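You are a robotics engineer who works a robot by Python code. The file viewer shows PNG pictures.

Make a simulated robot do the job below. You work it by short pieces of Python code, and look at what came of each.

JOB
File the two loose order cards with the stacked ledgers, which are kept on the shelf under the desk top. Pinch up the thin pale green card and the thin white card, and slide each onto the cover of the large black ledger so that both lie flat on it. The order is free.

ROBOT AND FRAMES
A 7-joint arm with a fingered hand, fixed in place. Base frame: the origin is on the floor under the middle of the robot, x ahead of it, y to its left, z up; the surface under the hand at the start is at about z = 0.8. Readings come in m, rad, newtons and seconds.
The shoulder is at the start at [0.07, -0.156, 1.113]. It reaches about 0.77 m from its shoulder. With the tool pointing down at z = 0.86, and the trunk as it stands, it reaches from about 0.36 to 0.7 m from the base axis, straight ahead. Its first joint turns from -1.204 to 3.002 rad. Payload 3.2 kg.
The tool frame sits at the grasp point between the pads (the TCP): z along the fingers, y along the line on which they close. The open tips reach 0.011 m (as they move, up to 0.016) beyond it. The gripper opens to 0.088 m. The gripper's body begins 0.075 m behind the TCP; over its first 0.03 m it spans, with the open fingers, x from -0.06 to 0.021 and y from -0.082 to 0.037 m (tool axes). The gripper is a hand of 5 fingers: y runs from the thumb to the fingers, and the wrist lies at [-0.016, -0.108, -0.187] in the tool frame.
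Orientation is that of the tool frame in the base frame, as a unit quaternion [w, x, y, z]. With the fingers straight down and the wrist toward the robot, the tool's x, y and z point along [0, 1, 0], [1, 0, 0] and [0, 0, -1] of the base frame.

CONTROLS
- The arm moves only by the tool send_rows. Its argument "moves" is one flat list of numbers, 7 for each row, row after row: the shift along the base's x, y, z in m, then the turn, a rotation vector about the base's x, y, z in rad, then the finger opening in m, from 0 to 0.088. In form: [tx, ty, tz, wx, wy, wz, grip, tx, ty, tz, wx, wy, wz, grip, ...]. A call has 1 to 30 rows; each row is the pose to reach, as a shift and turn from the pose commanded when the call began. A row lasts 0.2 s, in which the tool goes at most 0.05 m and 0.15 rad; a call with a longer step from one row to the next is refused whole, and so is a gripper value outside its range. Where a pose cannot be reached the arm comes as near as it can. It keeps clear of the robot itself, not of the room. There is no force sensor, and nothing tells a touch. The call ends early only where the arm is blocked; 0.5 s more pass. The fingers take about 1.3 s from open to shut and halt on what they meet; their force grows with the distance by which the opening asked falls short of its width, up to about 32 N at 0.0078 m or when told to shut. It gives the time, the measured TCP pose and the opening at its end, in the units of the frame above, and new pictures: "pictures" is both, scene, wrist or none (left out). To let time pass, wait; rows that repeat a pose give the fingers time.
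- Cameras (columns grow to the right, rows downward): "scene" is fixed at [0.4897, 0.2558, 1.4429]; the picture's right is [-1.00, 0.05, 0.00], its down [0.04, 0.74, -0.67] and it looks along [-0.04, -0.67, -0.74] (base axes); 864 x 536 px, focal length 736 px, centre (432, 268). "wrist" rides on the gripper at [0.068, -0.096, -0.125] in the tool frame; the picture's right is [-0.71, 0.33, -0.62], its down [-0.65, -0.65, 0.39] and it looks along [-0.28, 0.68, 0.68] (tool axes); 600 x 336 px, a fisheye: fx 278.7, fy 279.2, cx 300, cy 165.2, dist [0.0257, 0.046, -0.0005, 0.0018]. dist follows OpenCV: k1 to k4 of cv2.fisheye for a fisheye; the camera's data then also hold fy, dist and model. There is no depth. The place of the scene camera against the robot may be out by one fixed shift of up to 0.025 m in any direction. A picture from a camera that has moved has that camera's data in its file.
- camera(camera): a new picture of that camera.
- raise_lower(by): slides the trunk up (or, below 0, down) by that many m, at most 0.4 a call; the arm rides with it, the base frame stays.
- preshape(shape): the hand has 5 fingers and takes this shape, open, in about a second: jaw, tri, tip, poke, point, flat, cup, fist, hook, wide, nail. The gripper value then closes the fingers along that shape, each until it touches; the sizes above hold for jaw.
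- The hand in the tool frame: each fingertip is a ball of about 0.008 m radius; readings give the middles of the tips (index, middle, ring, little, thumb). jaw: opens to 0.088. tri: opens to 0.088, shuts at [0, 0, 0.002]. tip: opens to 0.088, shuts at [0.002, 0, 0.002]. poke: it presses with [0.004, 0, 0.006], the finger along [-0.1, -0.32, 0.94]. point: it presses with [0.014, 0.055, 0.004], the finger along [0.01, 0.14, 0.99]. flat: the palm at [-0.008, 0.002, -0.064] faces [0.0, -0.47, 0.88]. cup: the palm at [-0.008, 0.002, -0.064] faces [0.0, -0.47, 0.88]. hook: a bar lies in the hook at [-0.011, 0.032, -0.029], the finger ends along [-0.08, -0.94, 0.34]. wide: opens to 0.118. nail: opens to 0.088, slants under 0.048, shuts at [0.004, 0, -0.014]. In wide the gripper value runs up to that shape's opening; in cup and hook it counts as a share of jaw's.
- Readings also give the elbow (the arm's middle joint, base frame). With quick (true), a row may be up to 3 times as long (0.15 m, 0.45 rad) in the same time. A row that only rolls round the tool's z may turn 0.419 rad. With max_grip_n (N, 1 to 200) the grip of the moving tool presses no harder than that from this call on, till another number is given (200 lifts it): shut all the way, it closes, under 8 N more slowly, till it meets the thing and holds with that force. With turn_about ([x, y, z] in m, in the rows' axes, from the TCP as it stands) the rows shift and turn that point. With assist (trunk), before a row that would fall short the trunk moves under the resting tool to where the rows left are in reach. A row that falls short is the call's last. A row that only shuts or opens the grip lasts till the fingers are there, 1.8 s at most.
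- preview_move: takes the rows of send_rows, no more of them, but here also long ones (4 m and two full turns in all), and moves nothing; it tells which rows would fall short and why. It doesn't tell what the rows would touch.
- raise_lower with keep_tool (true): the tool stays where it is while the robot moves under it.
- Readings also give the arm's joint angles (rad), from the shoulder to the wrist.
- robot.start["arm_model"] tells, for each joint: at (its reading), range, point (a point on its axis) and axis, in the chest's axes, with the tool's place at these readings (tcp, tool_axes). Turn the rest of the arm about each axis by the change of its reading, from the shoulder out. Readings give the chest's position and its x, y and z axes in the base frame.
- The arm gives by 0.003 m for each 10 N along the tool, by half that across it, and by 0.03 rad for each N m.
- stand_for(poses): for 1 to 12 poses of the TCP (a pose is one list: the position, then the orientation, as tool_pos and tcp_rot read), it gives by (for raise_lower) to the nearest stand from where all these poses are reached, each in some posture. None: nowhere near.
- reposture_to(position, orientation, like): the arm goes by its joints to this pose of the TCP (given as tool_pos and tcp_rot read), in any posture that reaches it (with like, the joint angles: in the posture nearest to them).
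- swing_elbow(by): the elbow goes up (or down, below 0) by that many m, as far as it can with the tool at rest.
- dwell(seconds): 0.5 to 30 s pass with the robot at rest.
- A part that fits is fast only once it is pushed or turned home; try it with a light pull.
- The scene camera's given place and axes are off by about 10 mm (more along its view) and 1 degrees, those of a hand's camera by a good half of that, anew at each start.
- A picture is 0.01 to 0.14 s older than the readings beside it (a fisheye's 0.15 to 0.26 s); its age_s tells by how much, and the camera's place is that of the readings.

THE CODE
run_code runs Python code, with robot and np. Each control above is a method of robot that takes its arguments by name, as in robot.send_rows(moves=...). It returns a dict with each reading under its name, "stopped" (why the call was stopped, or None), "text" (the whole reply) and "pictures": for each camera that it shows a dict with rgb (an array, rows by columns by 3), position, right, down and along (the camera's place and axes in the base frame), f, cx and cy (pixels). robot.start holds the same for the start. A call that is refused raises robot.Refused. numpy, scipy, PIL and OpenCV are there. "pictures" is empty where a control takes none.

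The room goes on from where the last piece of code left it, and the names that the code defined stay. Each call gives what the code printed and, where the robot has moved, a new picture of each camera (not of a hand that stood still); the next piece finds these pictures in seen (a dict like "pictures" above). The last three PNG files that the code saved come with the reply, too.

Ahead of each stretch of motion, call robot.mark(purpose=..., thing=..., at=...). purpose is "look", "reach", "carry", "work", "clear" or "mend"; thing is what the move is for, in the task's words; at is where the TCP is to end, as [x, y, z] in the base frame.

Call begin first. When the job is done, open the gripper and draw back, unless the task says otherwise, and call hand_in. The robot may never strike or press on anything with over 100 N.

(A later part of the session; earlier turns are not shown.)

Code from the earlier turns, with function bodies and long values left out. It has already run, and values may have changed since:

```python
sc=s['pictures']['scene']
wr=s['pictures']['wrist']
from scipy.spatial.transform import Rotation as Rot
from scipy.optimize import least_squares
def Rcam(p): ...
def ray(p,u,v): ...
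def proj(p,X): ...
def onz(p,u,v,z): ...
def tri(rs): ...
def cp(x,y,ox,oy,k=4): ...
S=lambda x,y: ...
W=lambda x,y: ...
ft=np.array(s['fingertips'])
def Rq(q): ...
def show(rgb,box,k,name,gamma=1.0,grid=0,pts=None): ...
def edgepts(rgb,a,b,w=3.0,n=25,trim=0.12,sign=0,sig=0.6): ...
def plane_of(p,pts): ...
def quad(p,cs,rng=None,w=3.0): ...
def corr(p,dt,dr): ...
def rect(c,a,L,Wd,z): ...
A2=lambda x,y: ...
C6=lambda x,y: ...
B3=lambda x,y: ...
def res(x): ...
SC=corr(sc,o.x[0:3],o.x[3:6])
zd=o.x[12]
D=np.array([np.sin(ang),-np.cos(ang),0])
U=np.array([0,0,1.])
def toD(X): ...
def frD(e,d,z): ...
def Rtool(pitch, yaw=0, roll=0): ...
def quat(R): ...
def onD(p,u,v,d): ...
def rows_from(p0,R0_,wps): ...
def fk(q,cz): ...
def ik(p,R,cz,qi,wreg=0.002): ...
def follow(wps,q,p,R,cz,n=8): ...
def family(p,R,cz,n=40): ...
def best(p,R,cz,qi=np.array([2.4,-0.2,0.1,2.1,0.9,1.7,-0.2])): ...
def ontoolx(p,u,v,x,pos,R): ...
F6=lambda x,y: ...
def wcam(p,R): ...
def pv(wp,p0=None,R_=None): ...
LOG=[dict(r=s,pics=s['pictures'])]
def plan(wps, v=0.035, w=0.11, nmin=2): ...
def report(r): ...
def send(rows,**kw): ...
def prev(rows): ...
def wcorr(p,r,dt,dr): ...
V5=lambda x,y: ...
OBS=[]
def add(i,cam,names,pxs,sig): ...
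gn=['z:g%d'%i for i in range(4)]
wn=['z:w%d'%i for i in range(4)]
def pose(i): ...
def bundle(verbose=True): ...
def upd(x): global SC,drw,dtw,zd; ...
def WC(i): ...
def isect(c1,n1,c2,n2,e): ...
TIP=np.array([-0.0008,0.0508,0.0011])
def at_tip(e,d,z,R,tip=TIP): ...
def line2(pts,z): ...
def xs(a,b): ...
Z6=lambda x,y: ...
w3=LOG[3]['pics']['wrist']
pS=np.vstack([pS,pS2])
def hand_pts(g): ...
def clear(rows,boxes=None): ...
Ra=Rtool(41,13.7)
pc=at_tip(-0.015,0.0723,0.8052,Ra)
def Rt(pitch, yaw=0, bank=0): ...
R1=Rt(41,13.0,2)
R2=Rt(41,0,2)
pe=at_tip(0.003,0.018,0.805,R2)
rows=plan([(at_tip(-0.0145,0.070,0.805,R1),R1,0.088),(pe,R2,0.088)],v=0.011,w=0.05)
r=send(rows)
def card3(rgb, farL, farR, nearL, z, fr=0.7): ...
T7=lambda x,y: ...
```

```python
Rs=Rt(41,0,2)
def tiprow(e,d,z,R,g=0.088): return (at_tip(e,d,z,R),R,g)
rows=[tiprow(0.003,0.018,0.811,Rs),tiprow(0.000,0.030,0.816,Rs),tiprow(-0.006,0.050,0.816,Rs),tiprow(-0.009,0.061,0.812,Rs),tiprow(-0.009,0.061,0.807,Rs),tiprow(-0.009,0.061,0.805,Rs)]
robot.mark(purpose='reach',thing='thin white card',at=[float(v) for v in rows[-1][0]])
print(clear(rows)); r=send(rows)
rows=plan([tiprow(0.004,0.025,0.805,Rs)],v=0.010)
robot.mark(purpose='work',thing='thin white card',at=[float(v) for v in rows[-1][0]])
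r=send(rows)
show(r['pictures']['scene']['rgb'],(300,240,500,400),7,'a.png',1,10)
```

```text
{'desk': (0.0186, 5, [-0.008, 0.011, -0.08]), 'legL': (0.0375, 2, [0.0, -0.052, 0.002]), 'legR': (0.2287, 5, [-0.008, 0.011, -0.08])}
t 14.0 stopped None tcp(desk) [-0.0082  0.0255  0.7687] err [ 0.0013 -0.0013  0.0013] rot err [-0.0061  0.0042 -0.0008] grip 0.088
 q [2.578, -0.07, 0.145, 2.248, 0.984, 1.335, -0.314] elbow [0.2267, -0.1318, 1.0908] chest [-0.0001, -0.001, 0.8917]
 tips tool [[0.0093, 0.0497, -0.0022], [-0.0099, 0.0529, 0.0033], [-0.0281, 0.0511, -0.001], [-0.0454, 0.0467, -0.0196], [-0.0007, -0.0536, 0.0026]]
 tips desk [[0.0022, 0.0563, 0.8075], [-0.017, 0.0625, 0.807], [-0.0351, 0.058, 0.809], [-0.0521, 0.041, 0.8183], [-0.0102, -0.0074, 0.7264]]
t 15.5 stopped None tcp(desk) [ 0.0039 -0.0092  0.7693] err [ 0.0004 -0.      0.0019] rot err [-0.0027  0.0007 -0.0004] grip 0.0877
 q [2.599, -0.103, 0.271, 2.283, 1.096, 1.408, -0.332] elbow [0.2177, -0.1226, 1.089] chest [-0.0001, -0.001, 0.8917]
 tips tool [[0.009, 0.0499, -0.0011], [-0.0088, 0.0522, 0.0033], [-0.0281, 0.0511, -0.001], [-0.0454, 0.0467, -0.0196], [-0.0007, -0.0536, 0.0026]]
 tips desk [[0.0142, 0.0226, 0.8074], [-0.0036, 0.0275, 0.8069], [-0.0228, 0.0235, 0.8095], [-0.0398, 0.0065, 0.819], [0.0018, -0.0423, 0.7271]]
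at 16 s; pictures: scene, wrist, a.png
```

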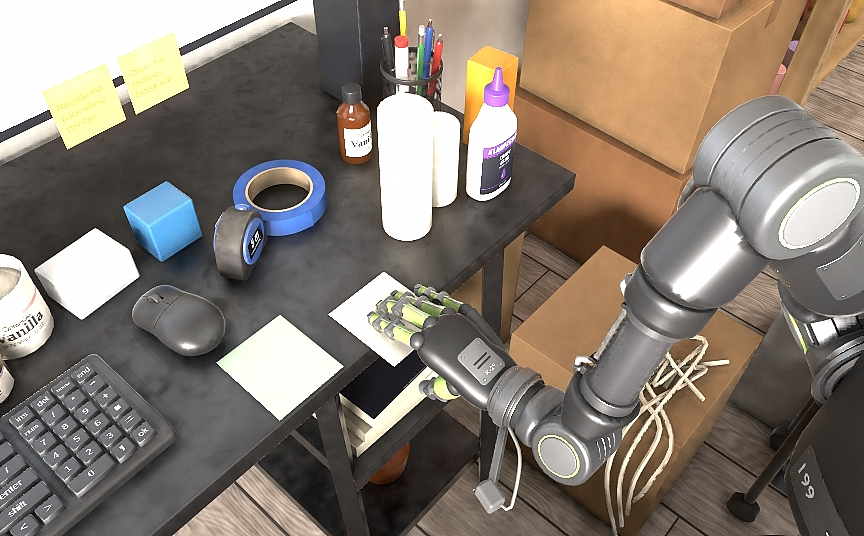

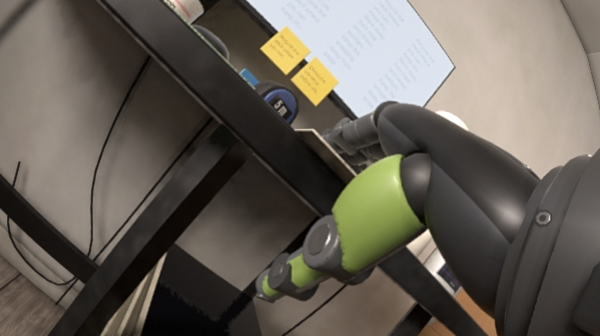

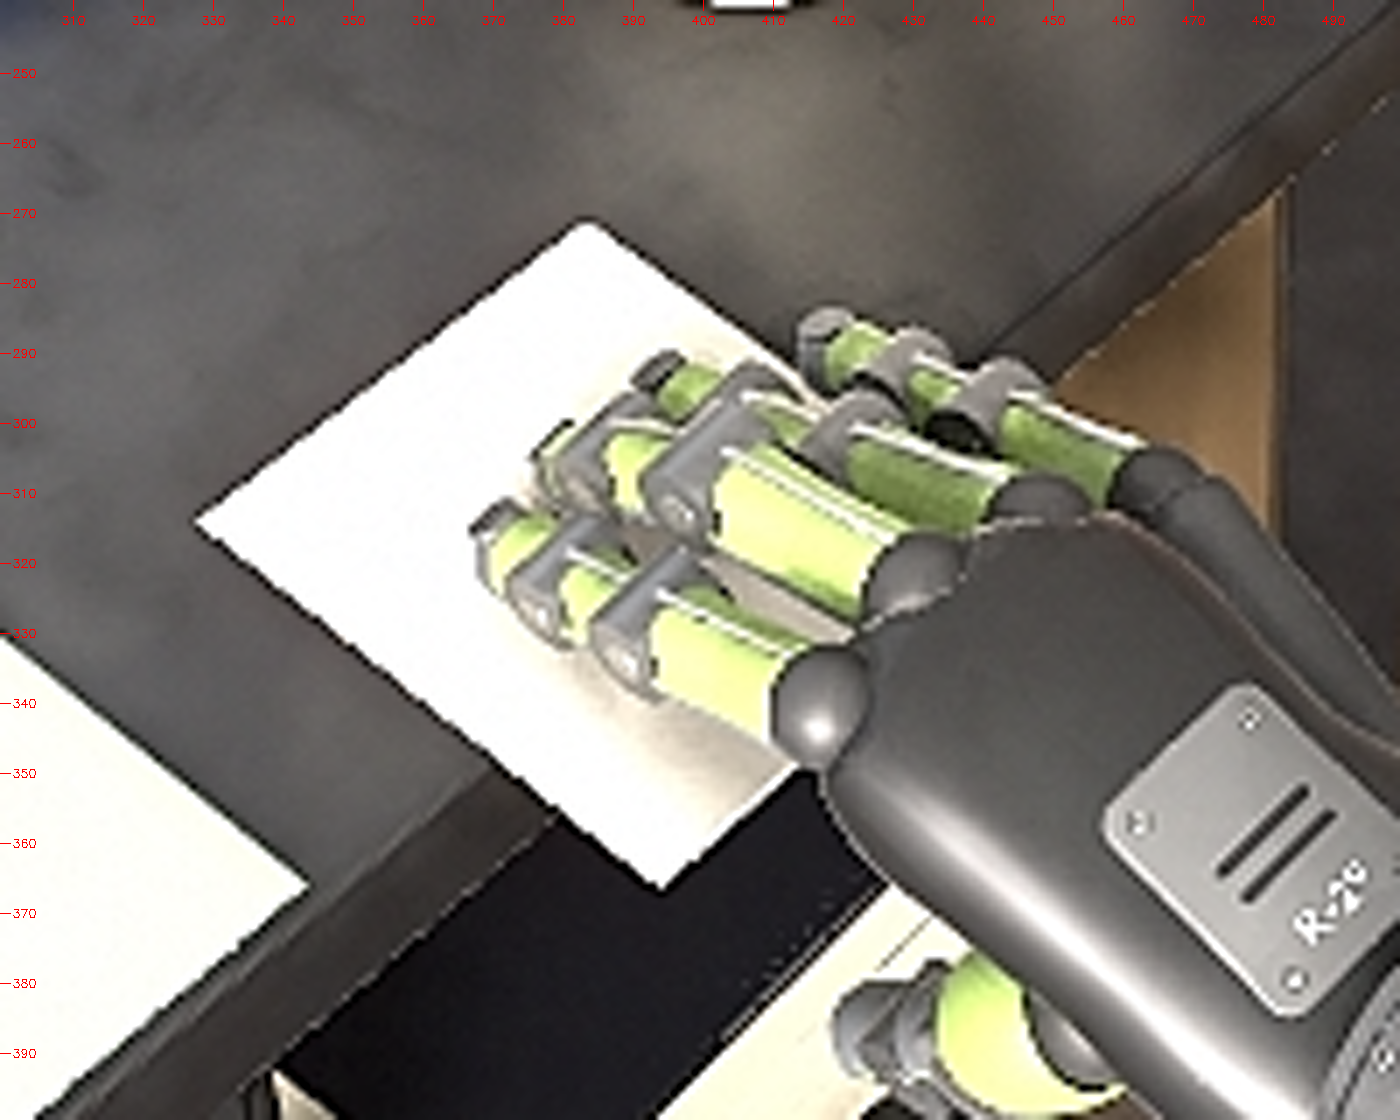

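```python
import inspect
FIXT=[(3,0,(319.7,148.6)),(3,1,(333.2,165.4))]
ZPRI=(0.7995,0.001)
def bundle(verbose=True):
    names=sorted({o_[2] for o_ in OBS}); idx=sorted({o_[0] for o_ in OBS})
    init={}
    for n in names:
        rs=[]
        for i,cam,m,u,sg in OBS:
            if m!=n: continue
            c=SC if cam=='scene' else WC(i); a,b=ray(c,*u)
            if n[0]=='t': p,R=pose(i); a,b=R.T@(a-p),R.T@b
            rs.append((a,b))
        init[n]=(rs[0][0]+rs[0][1]*(zd-rs[0][0][2])/rs[0][1][2])[:2] if n[0]=='z' else tri(rs)[0]
    off={};k=13+6*len(idx)
    for n in names: off[n]=k;k+=len(init[n])
    x0=np.zeros(k);x0[12]=zd
    for n in names: x0[off[n]:off[n]+len(init[n])]=init[n]
    def cams(x,i,cam):
        if cam=='scene': return corr(sc,x[0:3],x[3:6])
        j=13+6*idx.index(i); p,R=pose(i); c=wcorr(LOG[i]['pics']['wrist'],LOG[i]['r'],x[6:9],x[9:12])
        return corr(c,x[j:j+3]+np.cross(x[j+3:j+6],c['position']-p),x[j+3:j+6])
    def pt(x,n): return np.r_[x[off[n]:off[n]+2],x[12]] if n[0]=='z' else x[off[n]:off[n]+3]
    def f(x):
        r=list(x[0:3]/0.013)+list(x[3:6]/0.012)+list(x[6:9]/0.004)+list(x[9:12]/0.007)+[(x[12]-ZPRI[0])/ZPRI[1]]
        for a in range(len(idx)): r+=list(x[13+6*a:16+6*a]/0.0006)+list(x[16+6*a:19+6*a]/0.002)
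        cc={(i,cam):cams(x,i,cam) for i,cam in {(o_[0],o_[1]) for o_ in OBS}}
        for i,cam,n,u,sg in OBS:
            X=pt(x,n)
            if n[0]=='t':
                j=13+6*idx.index(i); p,R=pose(i); X=p+x[j:j+3]+R@X+np.cross(x[j+3:j+6],R@X)
            r+=list((proj(cc[(i,cam)],X)-u)/sg)
        for nn in (gn,wn):
            P=[pt(x,n) for n in nn]; r.append((np.linalg.norm(P[0]-P[2])-np.linalg.norm(P[1]-P[3]))/0.0004)
        for i,k_,u in FIXT:
            p,R=pose(i); c=wcorr(LOG[i]['pics']['wrist'],LOG[i]['r'],x[6:9],x[9:12])
            r+=list((proj(c,p+R@np.array(LOG[i]['r']['fingertips'][k_]))-u)/1.5)
        return np.array(r)
    ob=least_squares(f,x0,x_scale=0.01,loss='soft_l1',f_scale=1.5); x=ob.x
    sd=np.sqrt(np.diag(np.linalg.inv(ob.jac.T@ob.jac)))
    if verbose:
        print('x',x[:13],'\nsd',sd[:13]); rr=ob.fun[13+6*len(idx):]
        for a,o_ in enumerate(OBS):
            if np.abs(rr[2*a:2*a+2]).max()>1.8: print('  big',o_[:3],rr[2*a:2*a+2].round(1))
        print('rms',np.sqrt((rr**2).mean()),'tips',rr[-2*len(FIXT):])
    return x,{n:pt(x,n) for n in names}
T7=lambda x,y:cp(x,y,300,240,7); k=len(LOG)-1; print(k)
add(k,'scene',['t:pTL','t:pBL','t:pBR'],[T7(*u) for u in [(1250,718),(1140,822),(1295,979)]],0.6)
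x,PTS=bundle(); upd(x)
for n in gn: print(n,toD(PTS[n]))
for e in (0,0.12): print(isect(SC,plane_of(SC,pS),WC(3),plane_of(WC(3),edgepts(w3['rgb'],Z6(0,368),Z6(500,872),w=3)),e))
print(card3(seen['scene']['rgb'],T7(193,521),T7(586,219),T7(660,890),zd), toD(onz(SC,*T7(660,890),zd)))
wk=LOG[k]['pics']['wrist']
show(wk['rgb'],(270,100,390,200),10,'a.png',0.6,10)
show(wk['rgb'],(100,200,330,336),6,'b.png',0.4,10)
show(w3['rgb'],(100,200,330,336),6,'c.png',0.4,10)
```

```text
9
x [ 0.0016  0.0054 -0.0073  0.008   0.0134  0.0029  0.0003 -0.0067  0.0027 -0.0059 -0.0023  0.0018  0.8008] 
sd [0.0032 0.0041 0.0044 0.0034 0.0035 0.0048 0.0013 0.0019 0.0017 0.0034 0.0035 0.0046 0.0009]
rms 0.3276183333845597 tips [-0.6759 -0.0584 -0.656  -0.354 ]
z:g0 [0.1613 0.0048 0.8008]
z:g1 [0.1616 0.106  0.8008]
z:g2 [0.0759 0.1062 0.8008]
z:g3 [0.0755 0.0052 0.8008]
[0.     0.0013 0.7734]
[0.12   0.0011 0.7735]
(array([-0.0023,  0.0173]), np.float64(-0.30436659494899204), array([[ 0.0402,  0.0678],
       [-0.0453,  0.0673],
       [-0.0448, -0.0332],
       [ 0.0407, -0.0327]])) [ 0.0409 -0.0335  0.8008]
at 16 s; pictures: a.png, b.png, c.png
```

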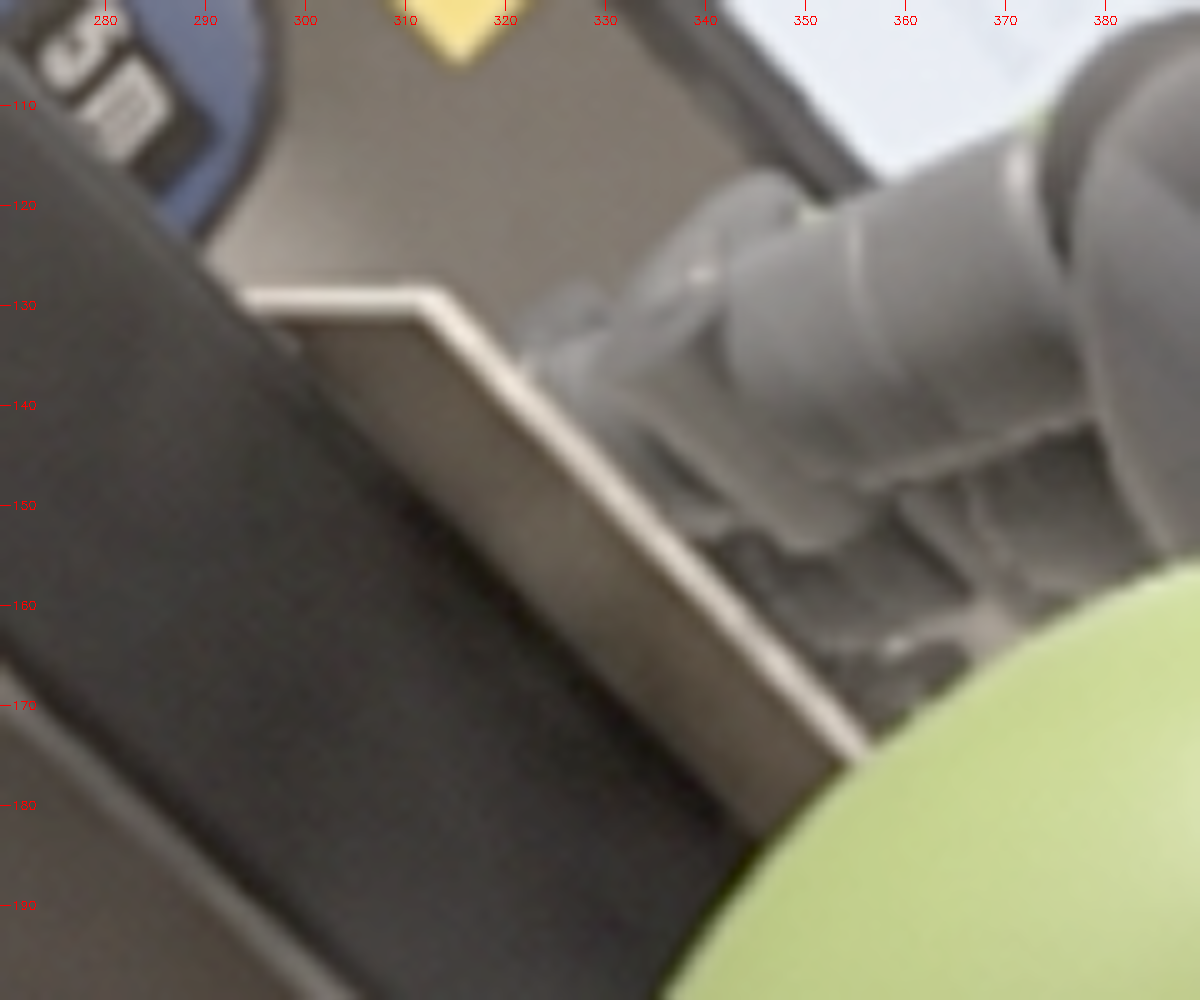

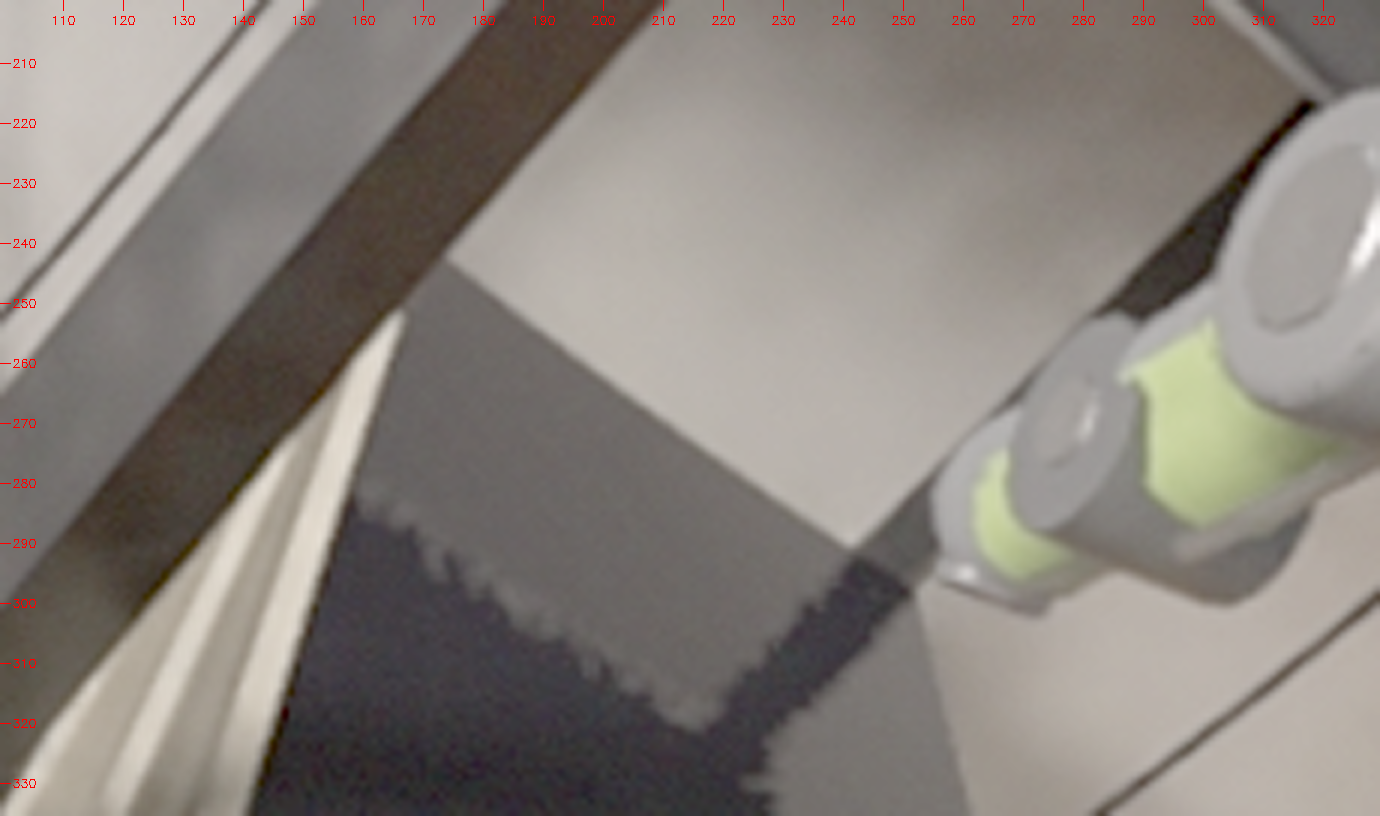

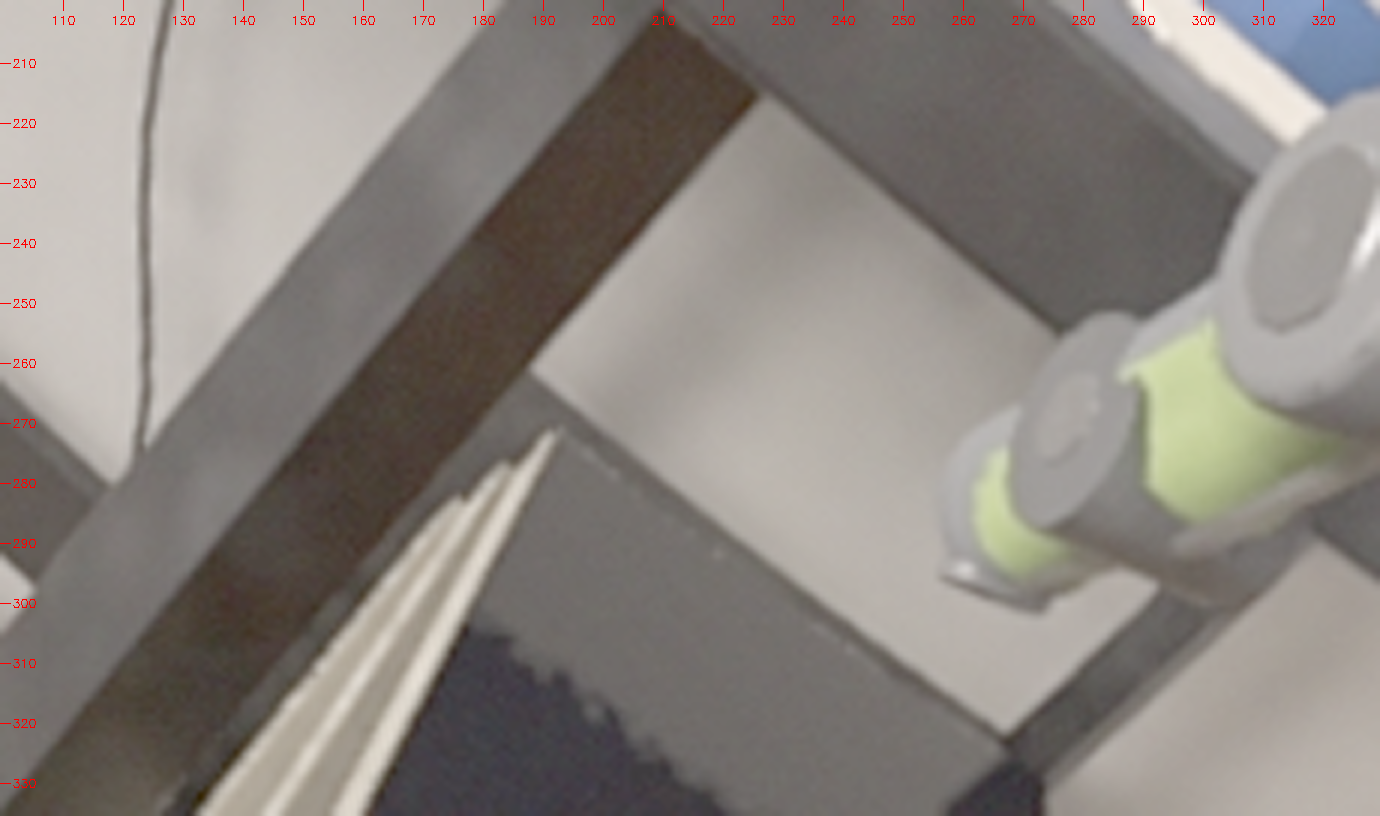

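```python
X,er=tri([ray(SC,*T7(660,890)),ray(WC(k),*cp(438,285,270,100,10))]); print('card corner',toD(X),er)
for i,u in [(3,cp(557,430,100,200,6)),(k,cp(405,314,100,200,6))]:
    print('back-left at z .535',toD(onz(WC(i),*u,0.535)))
print('front-left',toD(tri([ray(SC,*C6(503,834)),ray(WC(0),*cp(635,513,130,235,10))])[0]))
fS=edgepts(sc['rgb'],C6(503,834),C6(1086,264),w=2); fW=edgepts(wr['rgb'],cp(635,513,130,235,10),cp(780,1000,130,235,10),w=2)
for e in (0,-0.06,-0.12): print('front edge',isect(SC,plane_of(SC,fS),WC(0),plane_of(WC(0),fW),e))
for z in (0.525,0.535,0.545): print(z,[toD(onz(SC,*u,z))[:2] for u in [C6(503,834),C6(1086,264),C6(297,678),C6(905,140)]])
# step heights from the upright corners at the right end
def upright(top,bot,ztop):
    P=onz(SC,*top,ztop); o_,d_=ray(SC,*bot); t=np.linalg.norm(P[:2]-o_[:2])/np.linalg.norm(d_[:2]); return toD(P),(o_+t*d_)[2]
a,z1=upright(C6(1086,264),C6(1082,322),0.535); b,z2=upright(C6(1105,318),C6(1100,378),z1); c_,z3=upright(C6(1124,378),C6(1121,430),z2); print(a,z1,b,z2,c_,z3)
print([toD(onz(SC,*u,z)) for u,z in [(C6(450,930),z1),(C6(400,1008),z2),(C6(405,1062),z3),(C6(1250,385),z3),(C6(395,1235),z3)]])
```

```text
card corner [ 0.0407 -0.0337  0.8011] [np.float64(0.0003461480730150553), np.float64(0.00034614807301506573)]
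back-left at z .535 [0.0078 0.3601 0.535 ]
back-left at z .535 [0.0034 0.3071 0.535 ]
front-left [-0.0046  0.0591  0.5327]
front edge [0.     0.0557 0.5393]
front edge [-0.06    0.0576  0.54  ]
front edge [-0.12    0.0595  0.5407]
0.525 [array([-0.0075,  0.0626]), array([-0.2284,  0.0701]), array([-0.0042,  0.1291]), array([-0.2276,  0.1323])]
0.535 [array([-0.0037,  0.0581]), array([-0.2221,  0.0656]), array([-0.0004,  0.1239]), array([-0.2213,  0.127 ])]
0.545 [array([0.0002, 0.0536]), array([-0.2159,  0.061 ]), array([0.0034, 0.1187]), array([-0.2151,  0.1218])]
[-0.2221  0.0656  0.535 ] 0.510294778124218 [-0.2274  0.0618  0.5103] 0.4838709715125693 [-0.2318  0.057   0.4839] 0.4603137415678521
[array([0.0132, 0.0603, 0.5103]), array([0.0264, 0.0658, 0.4839]), array([0.0277, 0.0648, 0.4603]), array([-0.2674,  0.0402,  0.4603]), array([0.0602, 0.0347, 0.4603])]
at 16 s; pictures: none, as the robot has not moved
```

```python
mid=(frD(0.0,-0.022,0.795),Rtool(18,0),0.088)
def seq(e0,e1):
    return [(frD(e0,-0.019,0.80),Rtool(0,0)),(frD(e0,-0.05,0.812),Rtool(0,0)),(frD(e0-0.005,-0.09,0.81),Rtool(15,-3)),(frD(e0-0.02,-0.088,0.77),Rtool(35,-6)),
     (frD((e0+e1)/2,-0.06,0.67),Rtool(35,-6)),(frD(e1+0.02,-0.02,0.59),Rtool(20,-2)),(frD(e1,0.01,0.555),Rtool(8,2)),(frD(e1,0.045,0.538),Rtool(1,2)),
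     (frD(e1,0.03,0.525),Rtool(55,2)),(frD(e1,0.085,0.515),Rtool(55,2))]
for dz in (0.05,0.07,0.09,0.11,0.13):
    print(dz,prev([mid,(mid[0]+U*dz,mid[1])]+[(p+U*dz,R) for p,R in seq(-0.002,-0.163)]))
    print('  ',prev([mid,(mid[0]+U*dz,mid[1])]+[(p+U*dz,R) for p,R in [(at_tip(0.119,0.064,0.81,Rt(41)),Rt(41))]+seq(0.119,-0.063)]))
```

```text
0.05 would fall short: row 4, 5 (row 4: the arm would meet the robot's body; short by 0.033 m and 0.035 rad; another posture of the arm reaches the last pose; with assist the robot looks for a place from which the rows are in reach)
   would fall short: row 5, 6 (row 5: the arm would meet the robot's body; short by 0.026 m and 0.0 rad; another posture of the arm reaches the last pose; with assist the robot looks for a place from which the rows are in reach)
0.07 would fall short: row 4 (row 4: the arm would meet the robot's body; short by 0.033 m and 0.0 rad; another posture of the arm reaches the last pose; with assist the robot looks for a place from which the rows are in reach)
   would fall short: row 5, 6 (row 5: the arm would meet the robot's body; short by 0.015 m and 0.0 rad; another posture of the arm reaches the last pose; with assist the robot looks for a place from which the rows are in reach)
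0.09 would fall short: row 4, 7, 8 (row 4: the arm would meet the robot's body; short by 0.013 m and 0.0 rad; another posture of the arm reaches the last pose; with assist the robot looks for a place from which the rows are in reach)
   would fall short: row 5 (row 5: the arm would meet the robot's body; short by 0.006 m and 0.0 rad; another posture of the arm reaches the last pose; with assist the robot looks for a place from which the rows are in reach)
0.11 would fall short: row 7, 8, 9 (row 7: joint 4 at its end (1 is at the shoulder); short by 0.091 m and 0.0 rad; another posture of the arm reaches the last pose; with assist the robot looks for a place from which the rows are in reach)
   every row is in reach
0.13 would fall short: row 7, 8, 9, 10, 11, 12 (row 7: joint 4 at its end (1 is at the shoulder); short by 0.091 m and 0.0 rad; another posture of the arm reaches the last pose; with assist the robot looks for a place from which the rows are in reach)
   every row is in reach
at 16 s; pictures: scene, wrist
```

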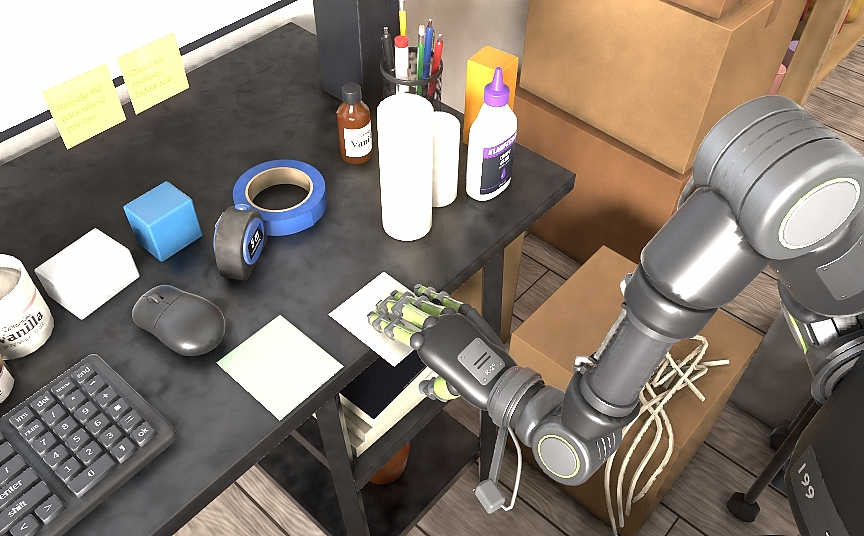

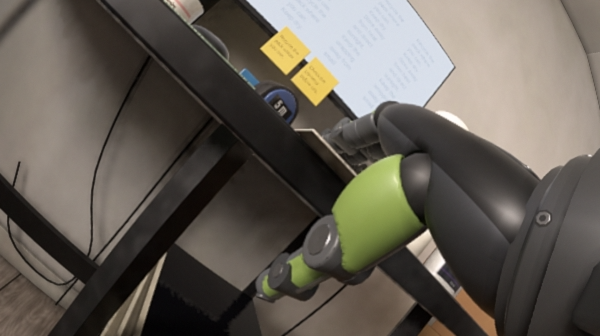

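```python
def seq(e0,e1):
    em=max(e0,0.0)
    return [(frD(e0,-0.019,0.80),Rtool(0,0)),(frD(e0,-0.026,0.815),Rtool(1,0)),(frD(e0+0.003,-0.055,0.828),Rtool(10,-3)),(frD(e0+0.005,-0.088,0.82),Rtool(20,-8)),(frD(em,-0.088,0.77),Rtool(30,-12)),
     (frD(em*0.6-0.02,-0.06,0.69),Rtool(30,-12)),(frD((em+2*e1)/3,-0.025,0.62),Rtool(22,-6)),(frD(e1,0.01,0.565),Rtool(10,1)),(frD(e1,0.045,0.538),Rtool(1,2)),
     (frD(e1,0.03,0.525),Rtool(55,2)),(frD(e1,0.085,0.515),Rtool(55,2))]
for dz in (0.06,0.07,0.08,0.09,0.10,0.11):
    print(dz,prev([mid,(mid[0]+U*dz,mid[1])]+[(p+U*dz,R) for p,R in seq(-0.002,-0.163)])[:140])
    print('  ',prev([mid,(mid[0]+U*dz,mid[1])]+[(p+U*dz,R) for p,R in [(at_tip(0.119,0.064,0.81,Rt(41)),Rt(41))]+seq(0.119,-0.063)])[:140])
```

```text
0.06 every row is in reach
   every row is in reach
0.07 every row is in reach
   every row is in reach
0.08 every row is in reach
   every row is in reach
0.09 every row is in reach
   every row is in reach
0.1 every row is in reach
   every row is in reach
0.11 every row is in reach
   every row is in reach
at 16 s; pictures: scene, wrist
```

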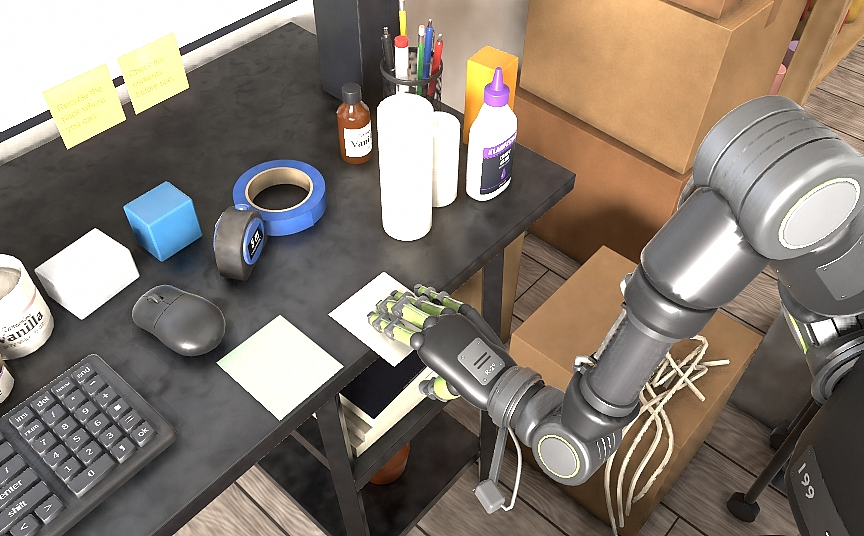

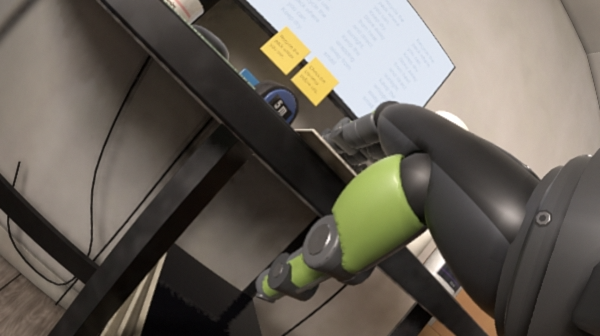

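```python
Rl=Rt(40,0,1.5)
rows=plan([tiprow(0.004,0.025,0.814,Rl),mid],v=0.016,w=0.08)
for p,R,g in rows: print(toD(p+R@TIP),toD(p+R@ft[4]))
print(clear(rows))
robot.mark(purpose='reach',thing='thin white card',at=[float(v) for v in frD(-0.002,-0.019,0.80)])
r=send(rows)
r=robot.raise_lower(by=-0.09,keep_tool=True); report(r); print(r['text'])
```

```text
[0.004  0.0249 0.8144] [ 0.0022 -0.0403  0.7352]
[0.0035 0.0232 0.821 ] [ 0.0026 -0.039   0.7394]
[0.0029 0.0201 0.8277] [ 0.0027 -0.0378  0.743 ]
[0.0022 0.0152 0.8337] [ 0.0024 -0.0369  0.7453]
[0.0012 0.0086 0.8384] [ 0.0017 -0.0363  0.7462]
[0.0002 0.0013 0.8414] [ 0.0005 -0.0361  0.7459]
[-0.0008 -0.0053  0.843 ] [-0.0006 -0.0362  0.7451]
{'desk': (0.0376, 4, [0.0, -0.052, 0.002]), 'legL': (0.04, 3, [0.0, -0.052, 0.002]), 'legR': (0.2481, 6, [0.0, -0.052, 0.002])}
t 17.4 stopped None tcp(desk) [ 0.001  -0.0227  0.7958] err [ 0.001  -0.0007  0.0008] rot err [0.003  0.0031 0.0032] grip 0.0873
 q [2.391, -0.25, 0.234, 2.225, 1.091, 1.827, -0.112] elbow [0.25, -0.0874, 1.0468] chest [0.0011, -0.0005, 0.8913]
 tips tool [[0.009, 0.0499, -0.0011], [-0.009, 0.0508, 0.0033], [-0.0281, 0.0511, -0.001], [-0.0454, 0.0467, -0.0196], [-0.0007, -0.0536, 0.0026]]
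 tips desk [[0.0099, -0.0083, 0.8436], [-0.0081, -0.0037, 0.843], [-0.0272, -0.0077, 0.8446], [-0.0446, -0.0267, 0.8461], [0.0004, -0.037, 0.7441]]
t 19.4 stopped None tcp(desk) [ 0.0007 -0.0229  0.7961] err [ 0.0007 -0.0009  0.0011] rot err [ 0.0038  0.0012 -0.0005] grip 0.0873
 q [2.77, -0.161, 0.3, 2.354, 1.054, 1.688, -0.33] elbow [0.182, -0.1089, 1.0199] chest [-0.0009, 0.001, 0.8029]
 tips tool [[0.009, 0.0499, -0.0011], [-0.009, 0.0508, 0.0033], [-0.0281, 0.0511, -0.001], [-0.0454, 0.0467, -0.0196], [-0.0007, -0.0536, 0.0026]]
 tips desk [[0.0096, -0.0083, 0.8439], [-0.0084, -0.0039, 0.8433], [-0.0275, -0.0079, 0.8449], [-0.0448, -0.0269, 0.8465], [0.0001, -0.0372, 0.7444]]
clock: 19.4
tool_pos: [0.4794, -0.208, 0.7961]
tcp_rot: [0.541, 0.748, 0.31, 0.225]
gripper_width: 0.0873
shape: jaw
fingertips: [[0.009, 0.0499, -0.0011], [-0.009, 0.0508, 0.0033], [-0.0281, 0.0511, -0.001], [-0.0454, 0.0467, -0.0196], [-0.0007, -0.0536, 0.0026]]
joint angles: [2.77, -0.161, 0.3, 2.354, 1.054, 1.688, -0.33]
elbow: [0.182, -0.1089, 1.0199]
trunk travel left (down, up): [-0.427, 0.413]
chest position: [-0.0009, 0.001, 0.8029]
chest axes: [[1.0, 0.0, -0.0005], [0.0, 1.0, 0.0007], [0.0005, -0.0007, 1.0]]
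at 19 s; pictures: scene, wrist
```

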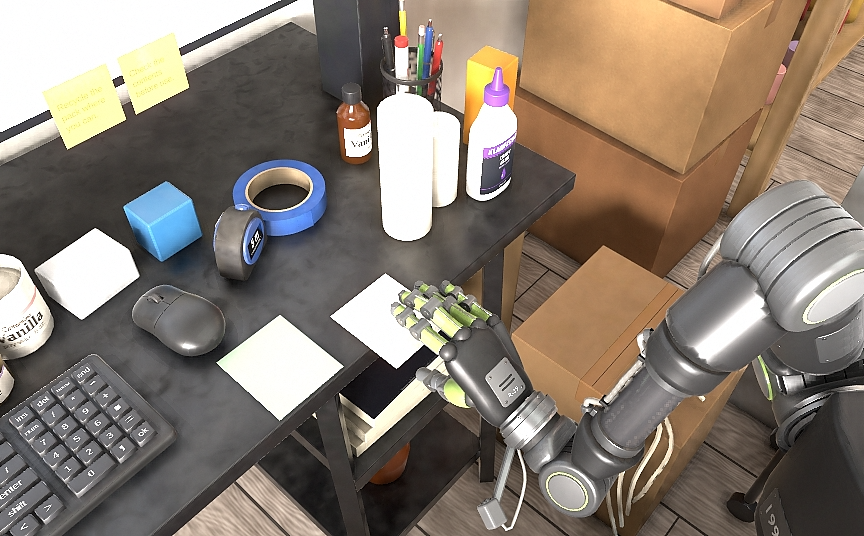

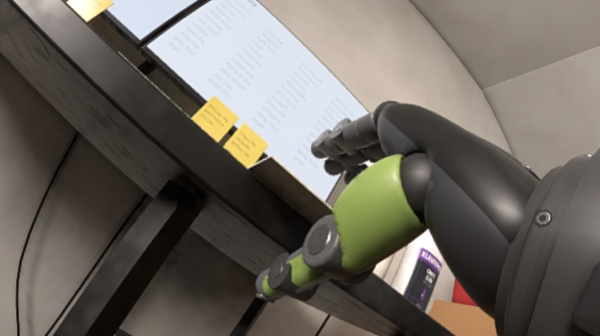

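```python
LOG.append(dict(r=r,pics=dict(seen)))
cc=card3(seen['scene']['rgb'],(330,316),(386,273.5),(396.5,368.5),zd); print(cc)
pp=frD(cc[0][0],-0.0195,0.7995); Rp=Rtool(0,0)
rows=plan([(frD(cc[0][0],-0.023,0.798),Rtool(6,0),0.055),(pp,Rp,0.026)],v=0.016,w=0.07)
print(len(rows),clear(rows),prev(rows))
robot.mark(purpose='reach',thing='thin white card',at=[float(v) for v in pp])
r=send(rows)
show(r['pictures']['wrist']['rgb'],(200,120,420,300),6,'a.png',0.6,10)
show(r['pictures']['scene']['rgb'],(300,260,500,420),7,'b.png',1,10)
```

```text
(array([-0.0018,  0.0139]), np.float64(-0.06075778885601454), array([[ 0.0409,  0.0642],
       [-0.0446,  0.0641],
       [-0.0445, -0.0364],
       [ 0.041 , -0.0363]]))
7 {'desk': (0.008, 6, [0.0, -0.022, 0.002]), 'legL': (0.0322, 6, [0.0, -0.022, 0.002]), 'legR': (0.2443, 6, [0.0, -0.022, 0.002])} every row is in reach
t 21.2 stopped None tcp(desk) [-0.0002 -0.0212  0.8002] err [ 0.0016 -0.0017  0.0007] rot err [0.     0.     0.0022] grip 0.0274
 q [2.515, -0.26, 0.164, 2.241, 0.993, 2.0, -0.169] elbow [0.2351, -0.086, 0.9773] chest [0.0004, -0.0009, 0.802]
 tips tool [[0.0069, 0.0211, 0.0037], [-0.0095, 0.0213, 0.0029], [-0.028, 0.0221, 0.0], [-0.0437, 0.0257, -0.0117], [0.0004, -0.0192, 0.0023]]
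 tips desk [[0.0067, -0.0175, 0.8213], [-0.0097, -0.0183, 0.8215], [-0.0282, -0.0211, 0.8223], [-0.0439, -0.0328, 0.8259], [0.0002, -0.0189, 0.781]]
at 21 s; pictures: scene, wrist, a.png, b.png
```

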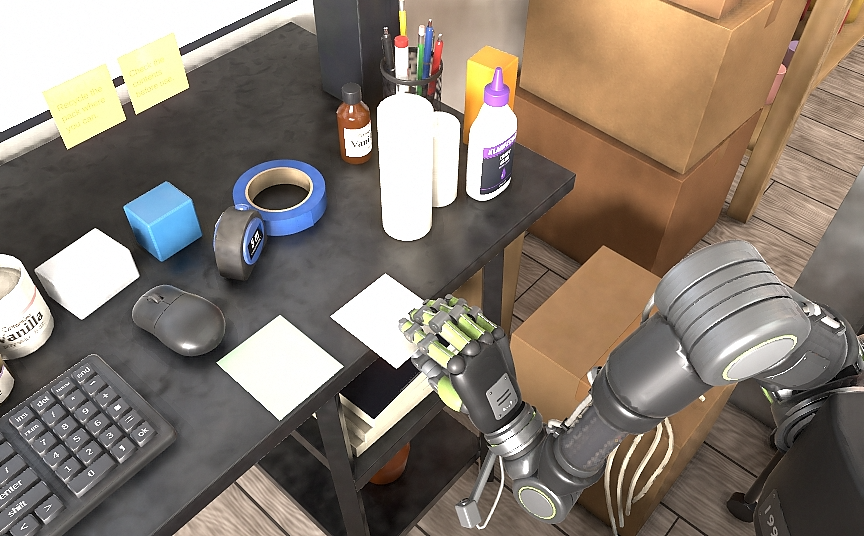

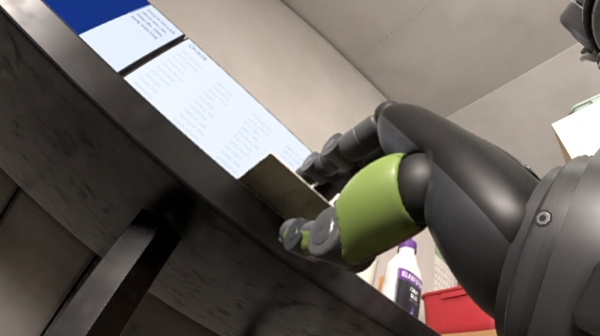

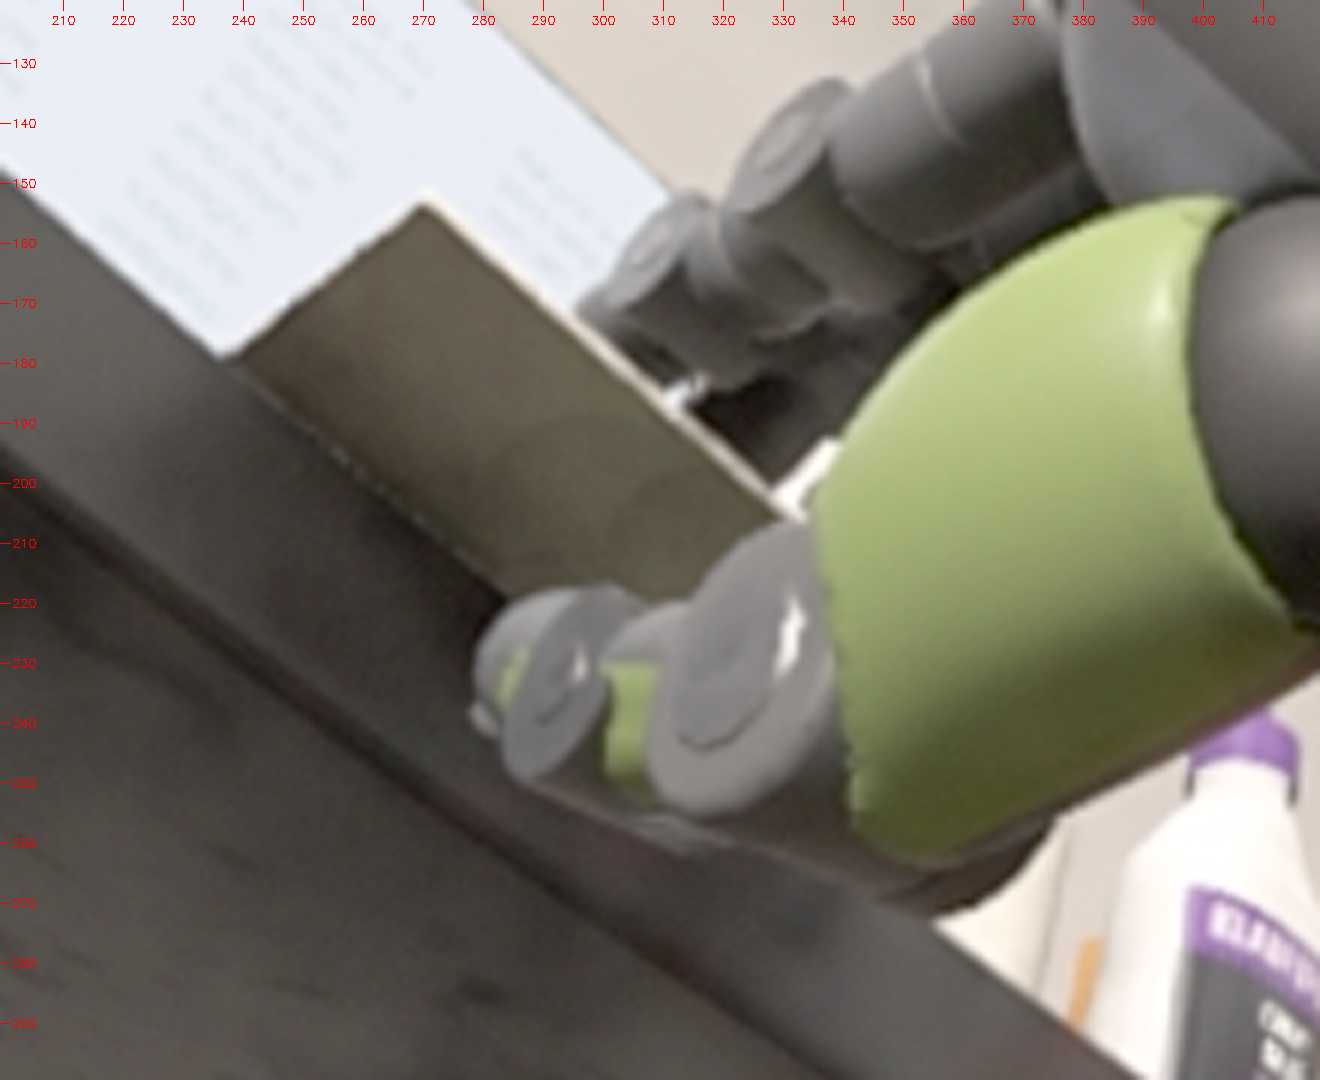

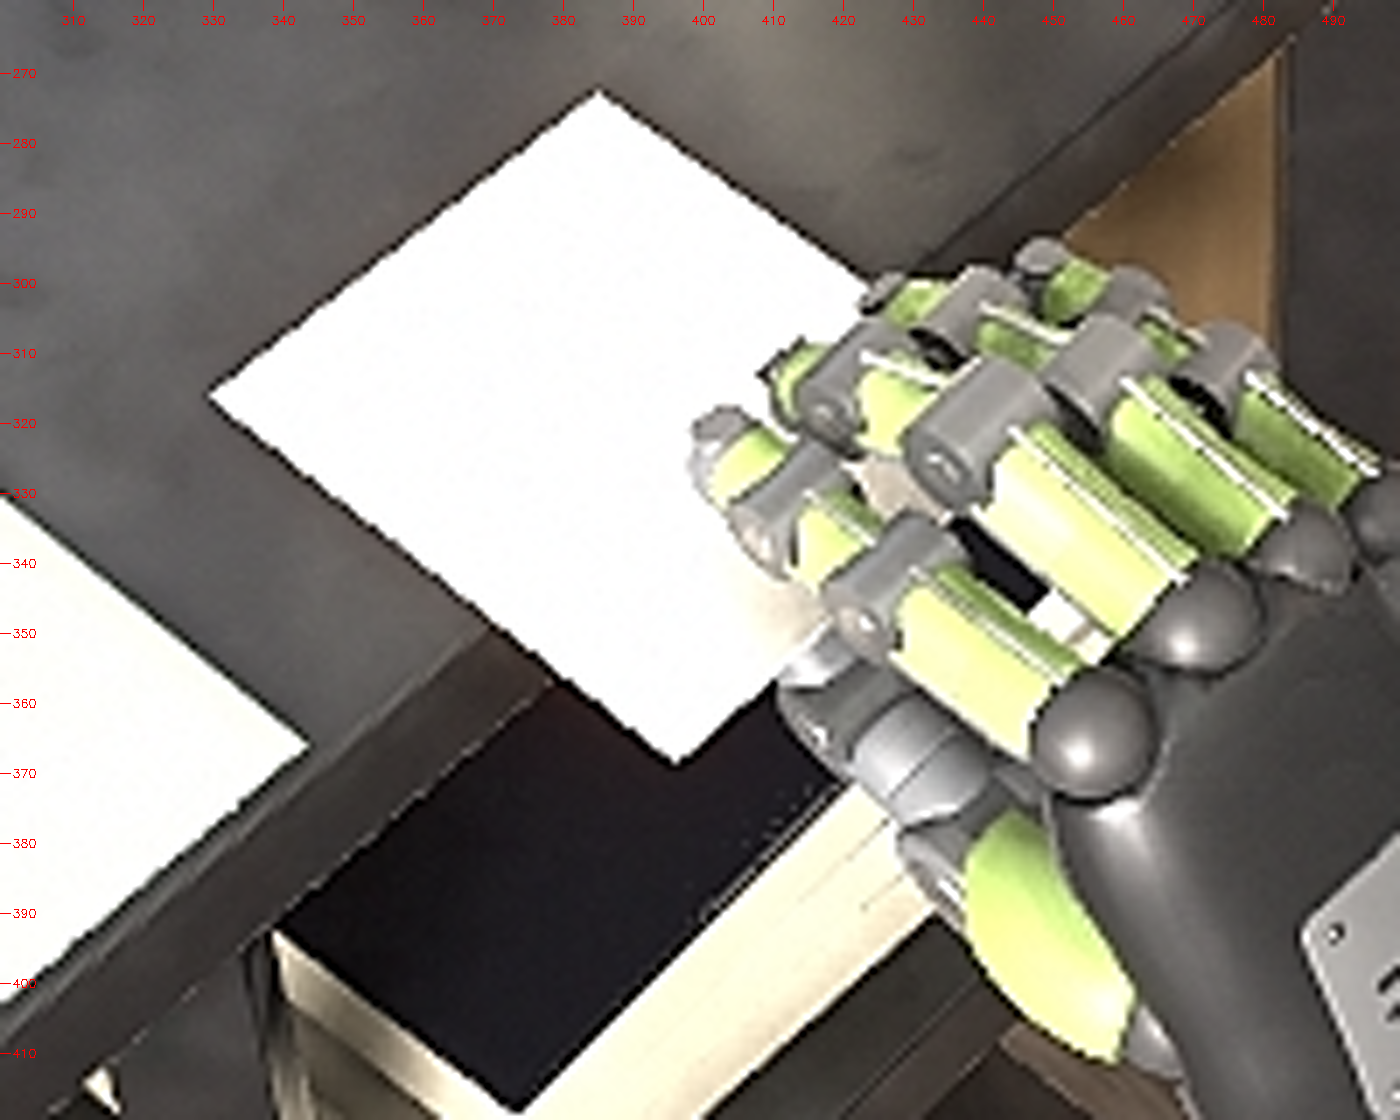

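```python
robot.mark(purpose='reach',thing='thin white card',at=[float(v) for v in pp])
r=send([(pp,Rp,0.0)],max_grip_n=10)
show(r['pictures']['wrist']['rgb'],(200,120,420,300),6,'a.png',0.6,10)
show(r['pictures']['scene']['rgb'],(300,260,500,420),7,'b.png',1,10)
```

```text
t 22.8 stopped None tcp(desk) [-0.0003 -0.0213  0.8003] err [ 0.0015 -0.0018  0.0008] rot err [0.0002 0.0032 0.0028] grip 0.0
 q [2.515, -0.26, 0.164, 2.241, 0.993, 2.0, -0.169] elbow [0.2351, -0.086, 0.9773] chest [0.0003, -0.0009, 0.8021]
 tips tool [[0.0092, 0.0048, -0.0006], [-0.0101, 0.0058, 0.0029], [-0.0268, 0.0041, 0.001], [-0.0433, 0.0021, -0.013], [-0.0002, -0.0082, 0.0024]]
 tips desk [[0.0089, -0.022, 0.8051], [-0.0104, -0.0184, 0.8061], [-0.0271, -0.0203, 0.8043], [-0.0436, -0.0342, 0.8023], [-0.0005, -0.0189, 0.7921]]
at 23 s; pictures: scene, wrist, a.png, b.png
```

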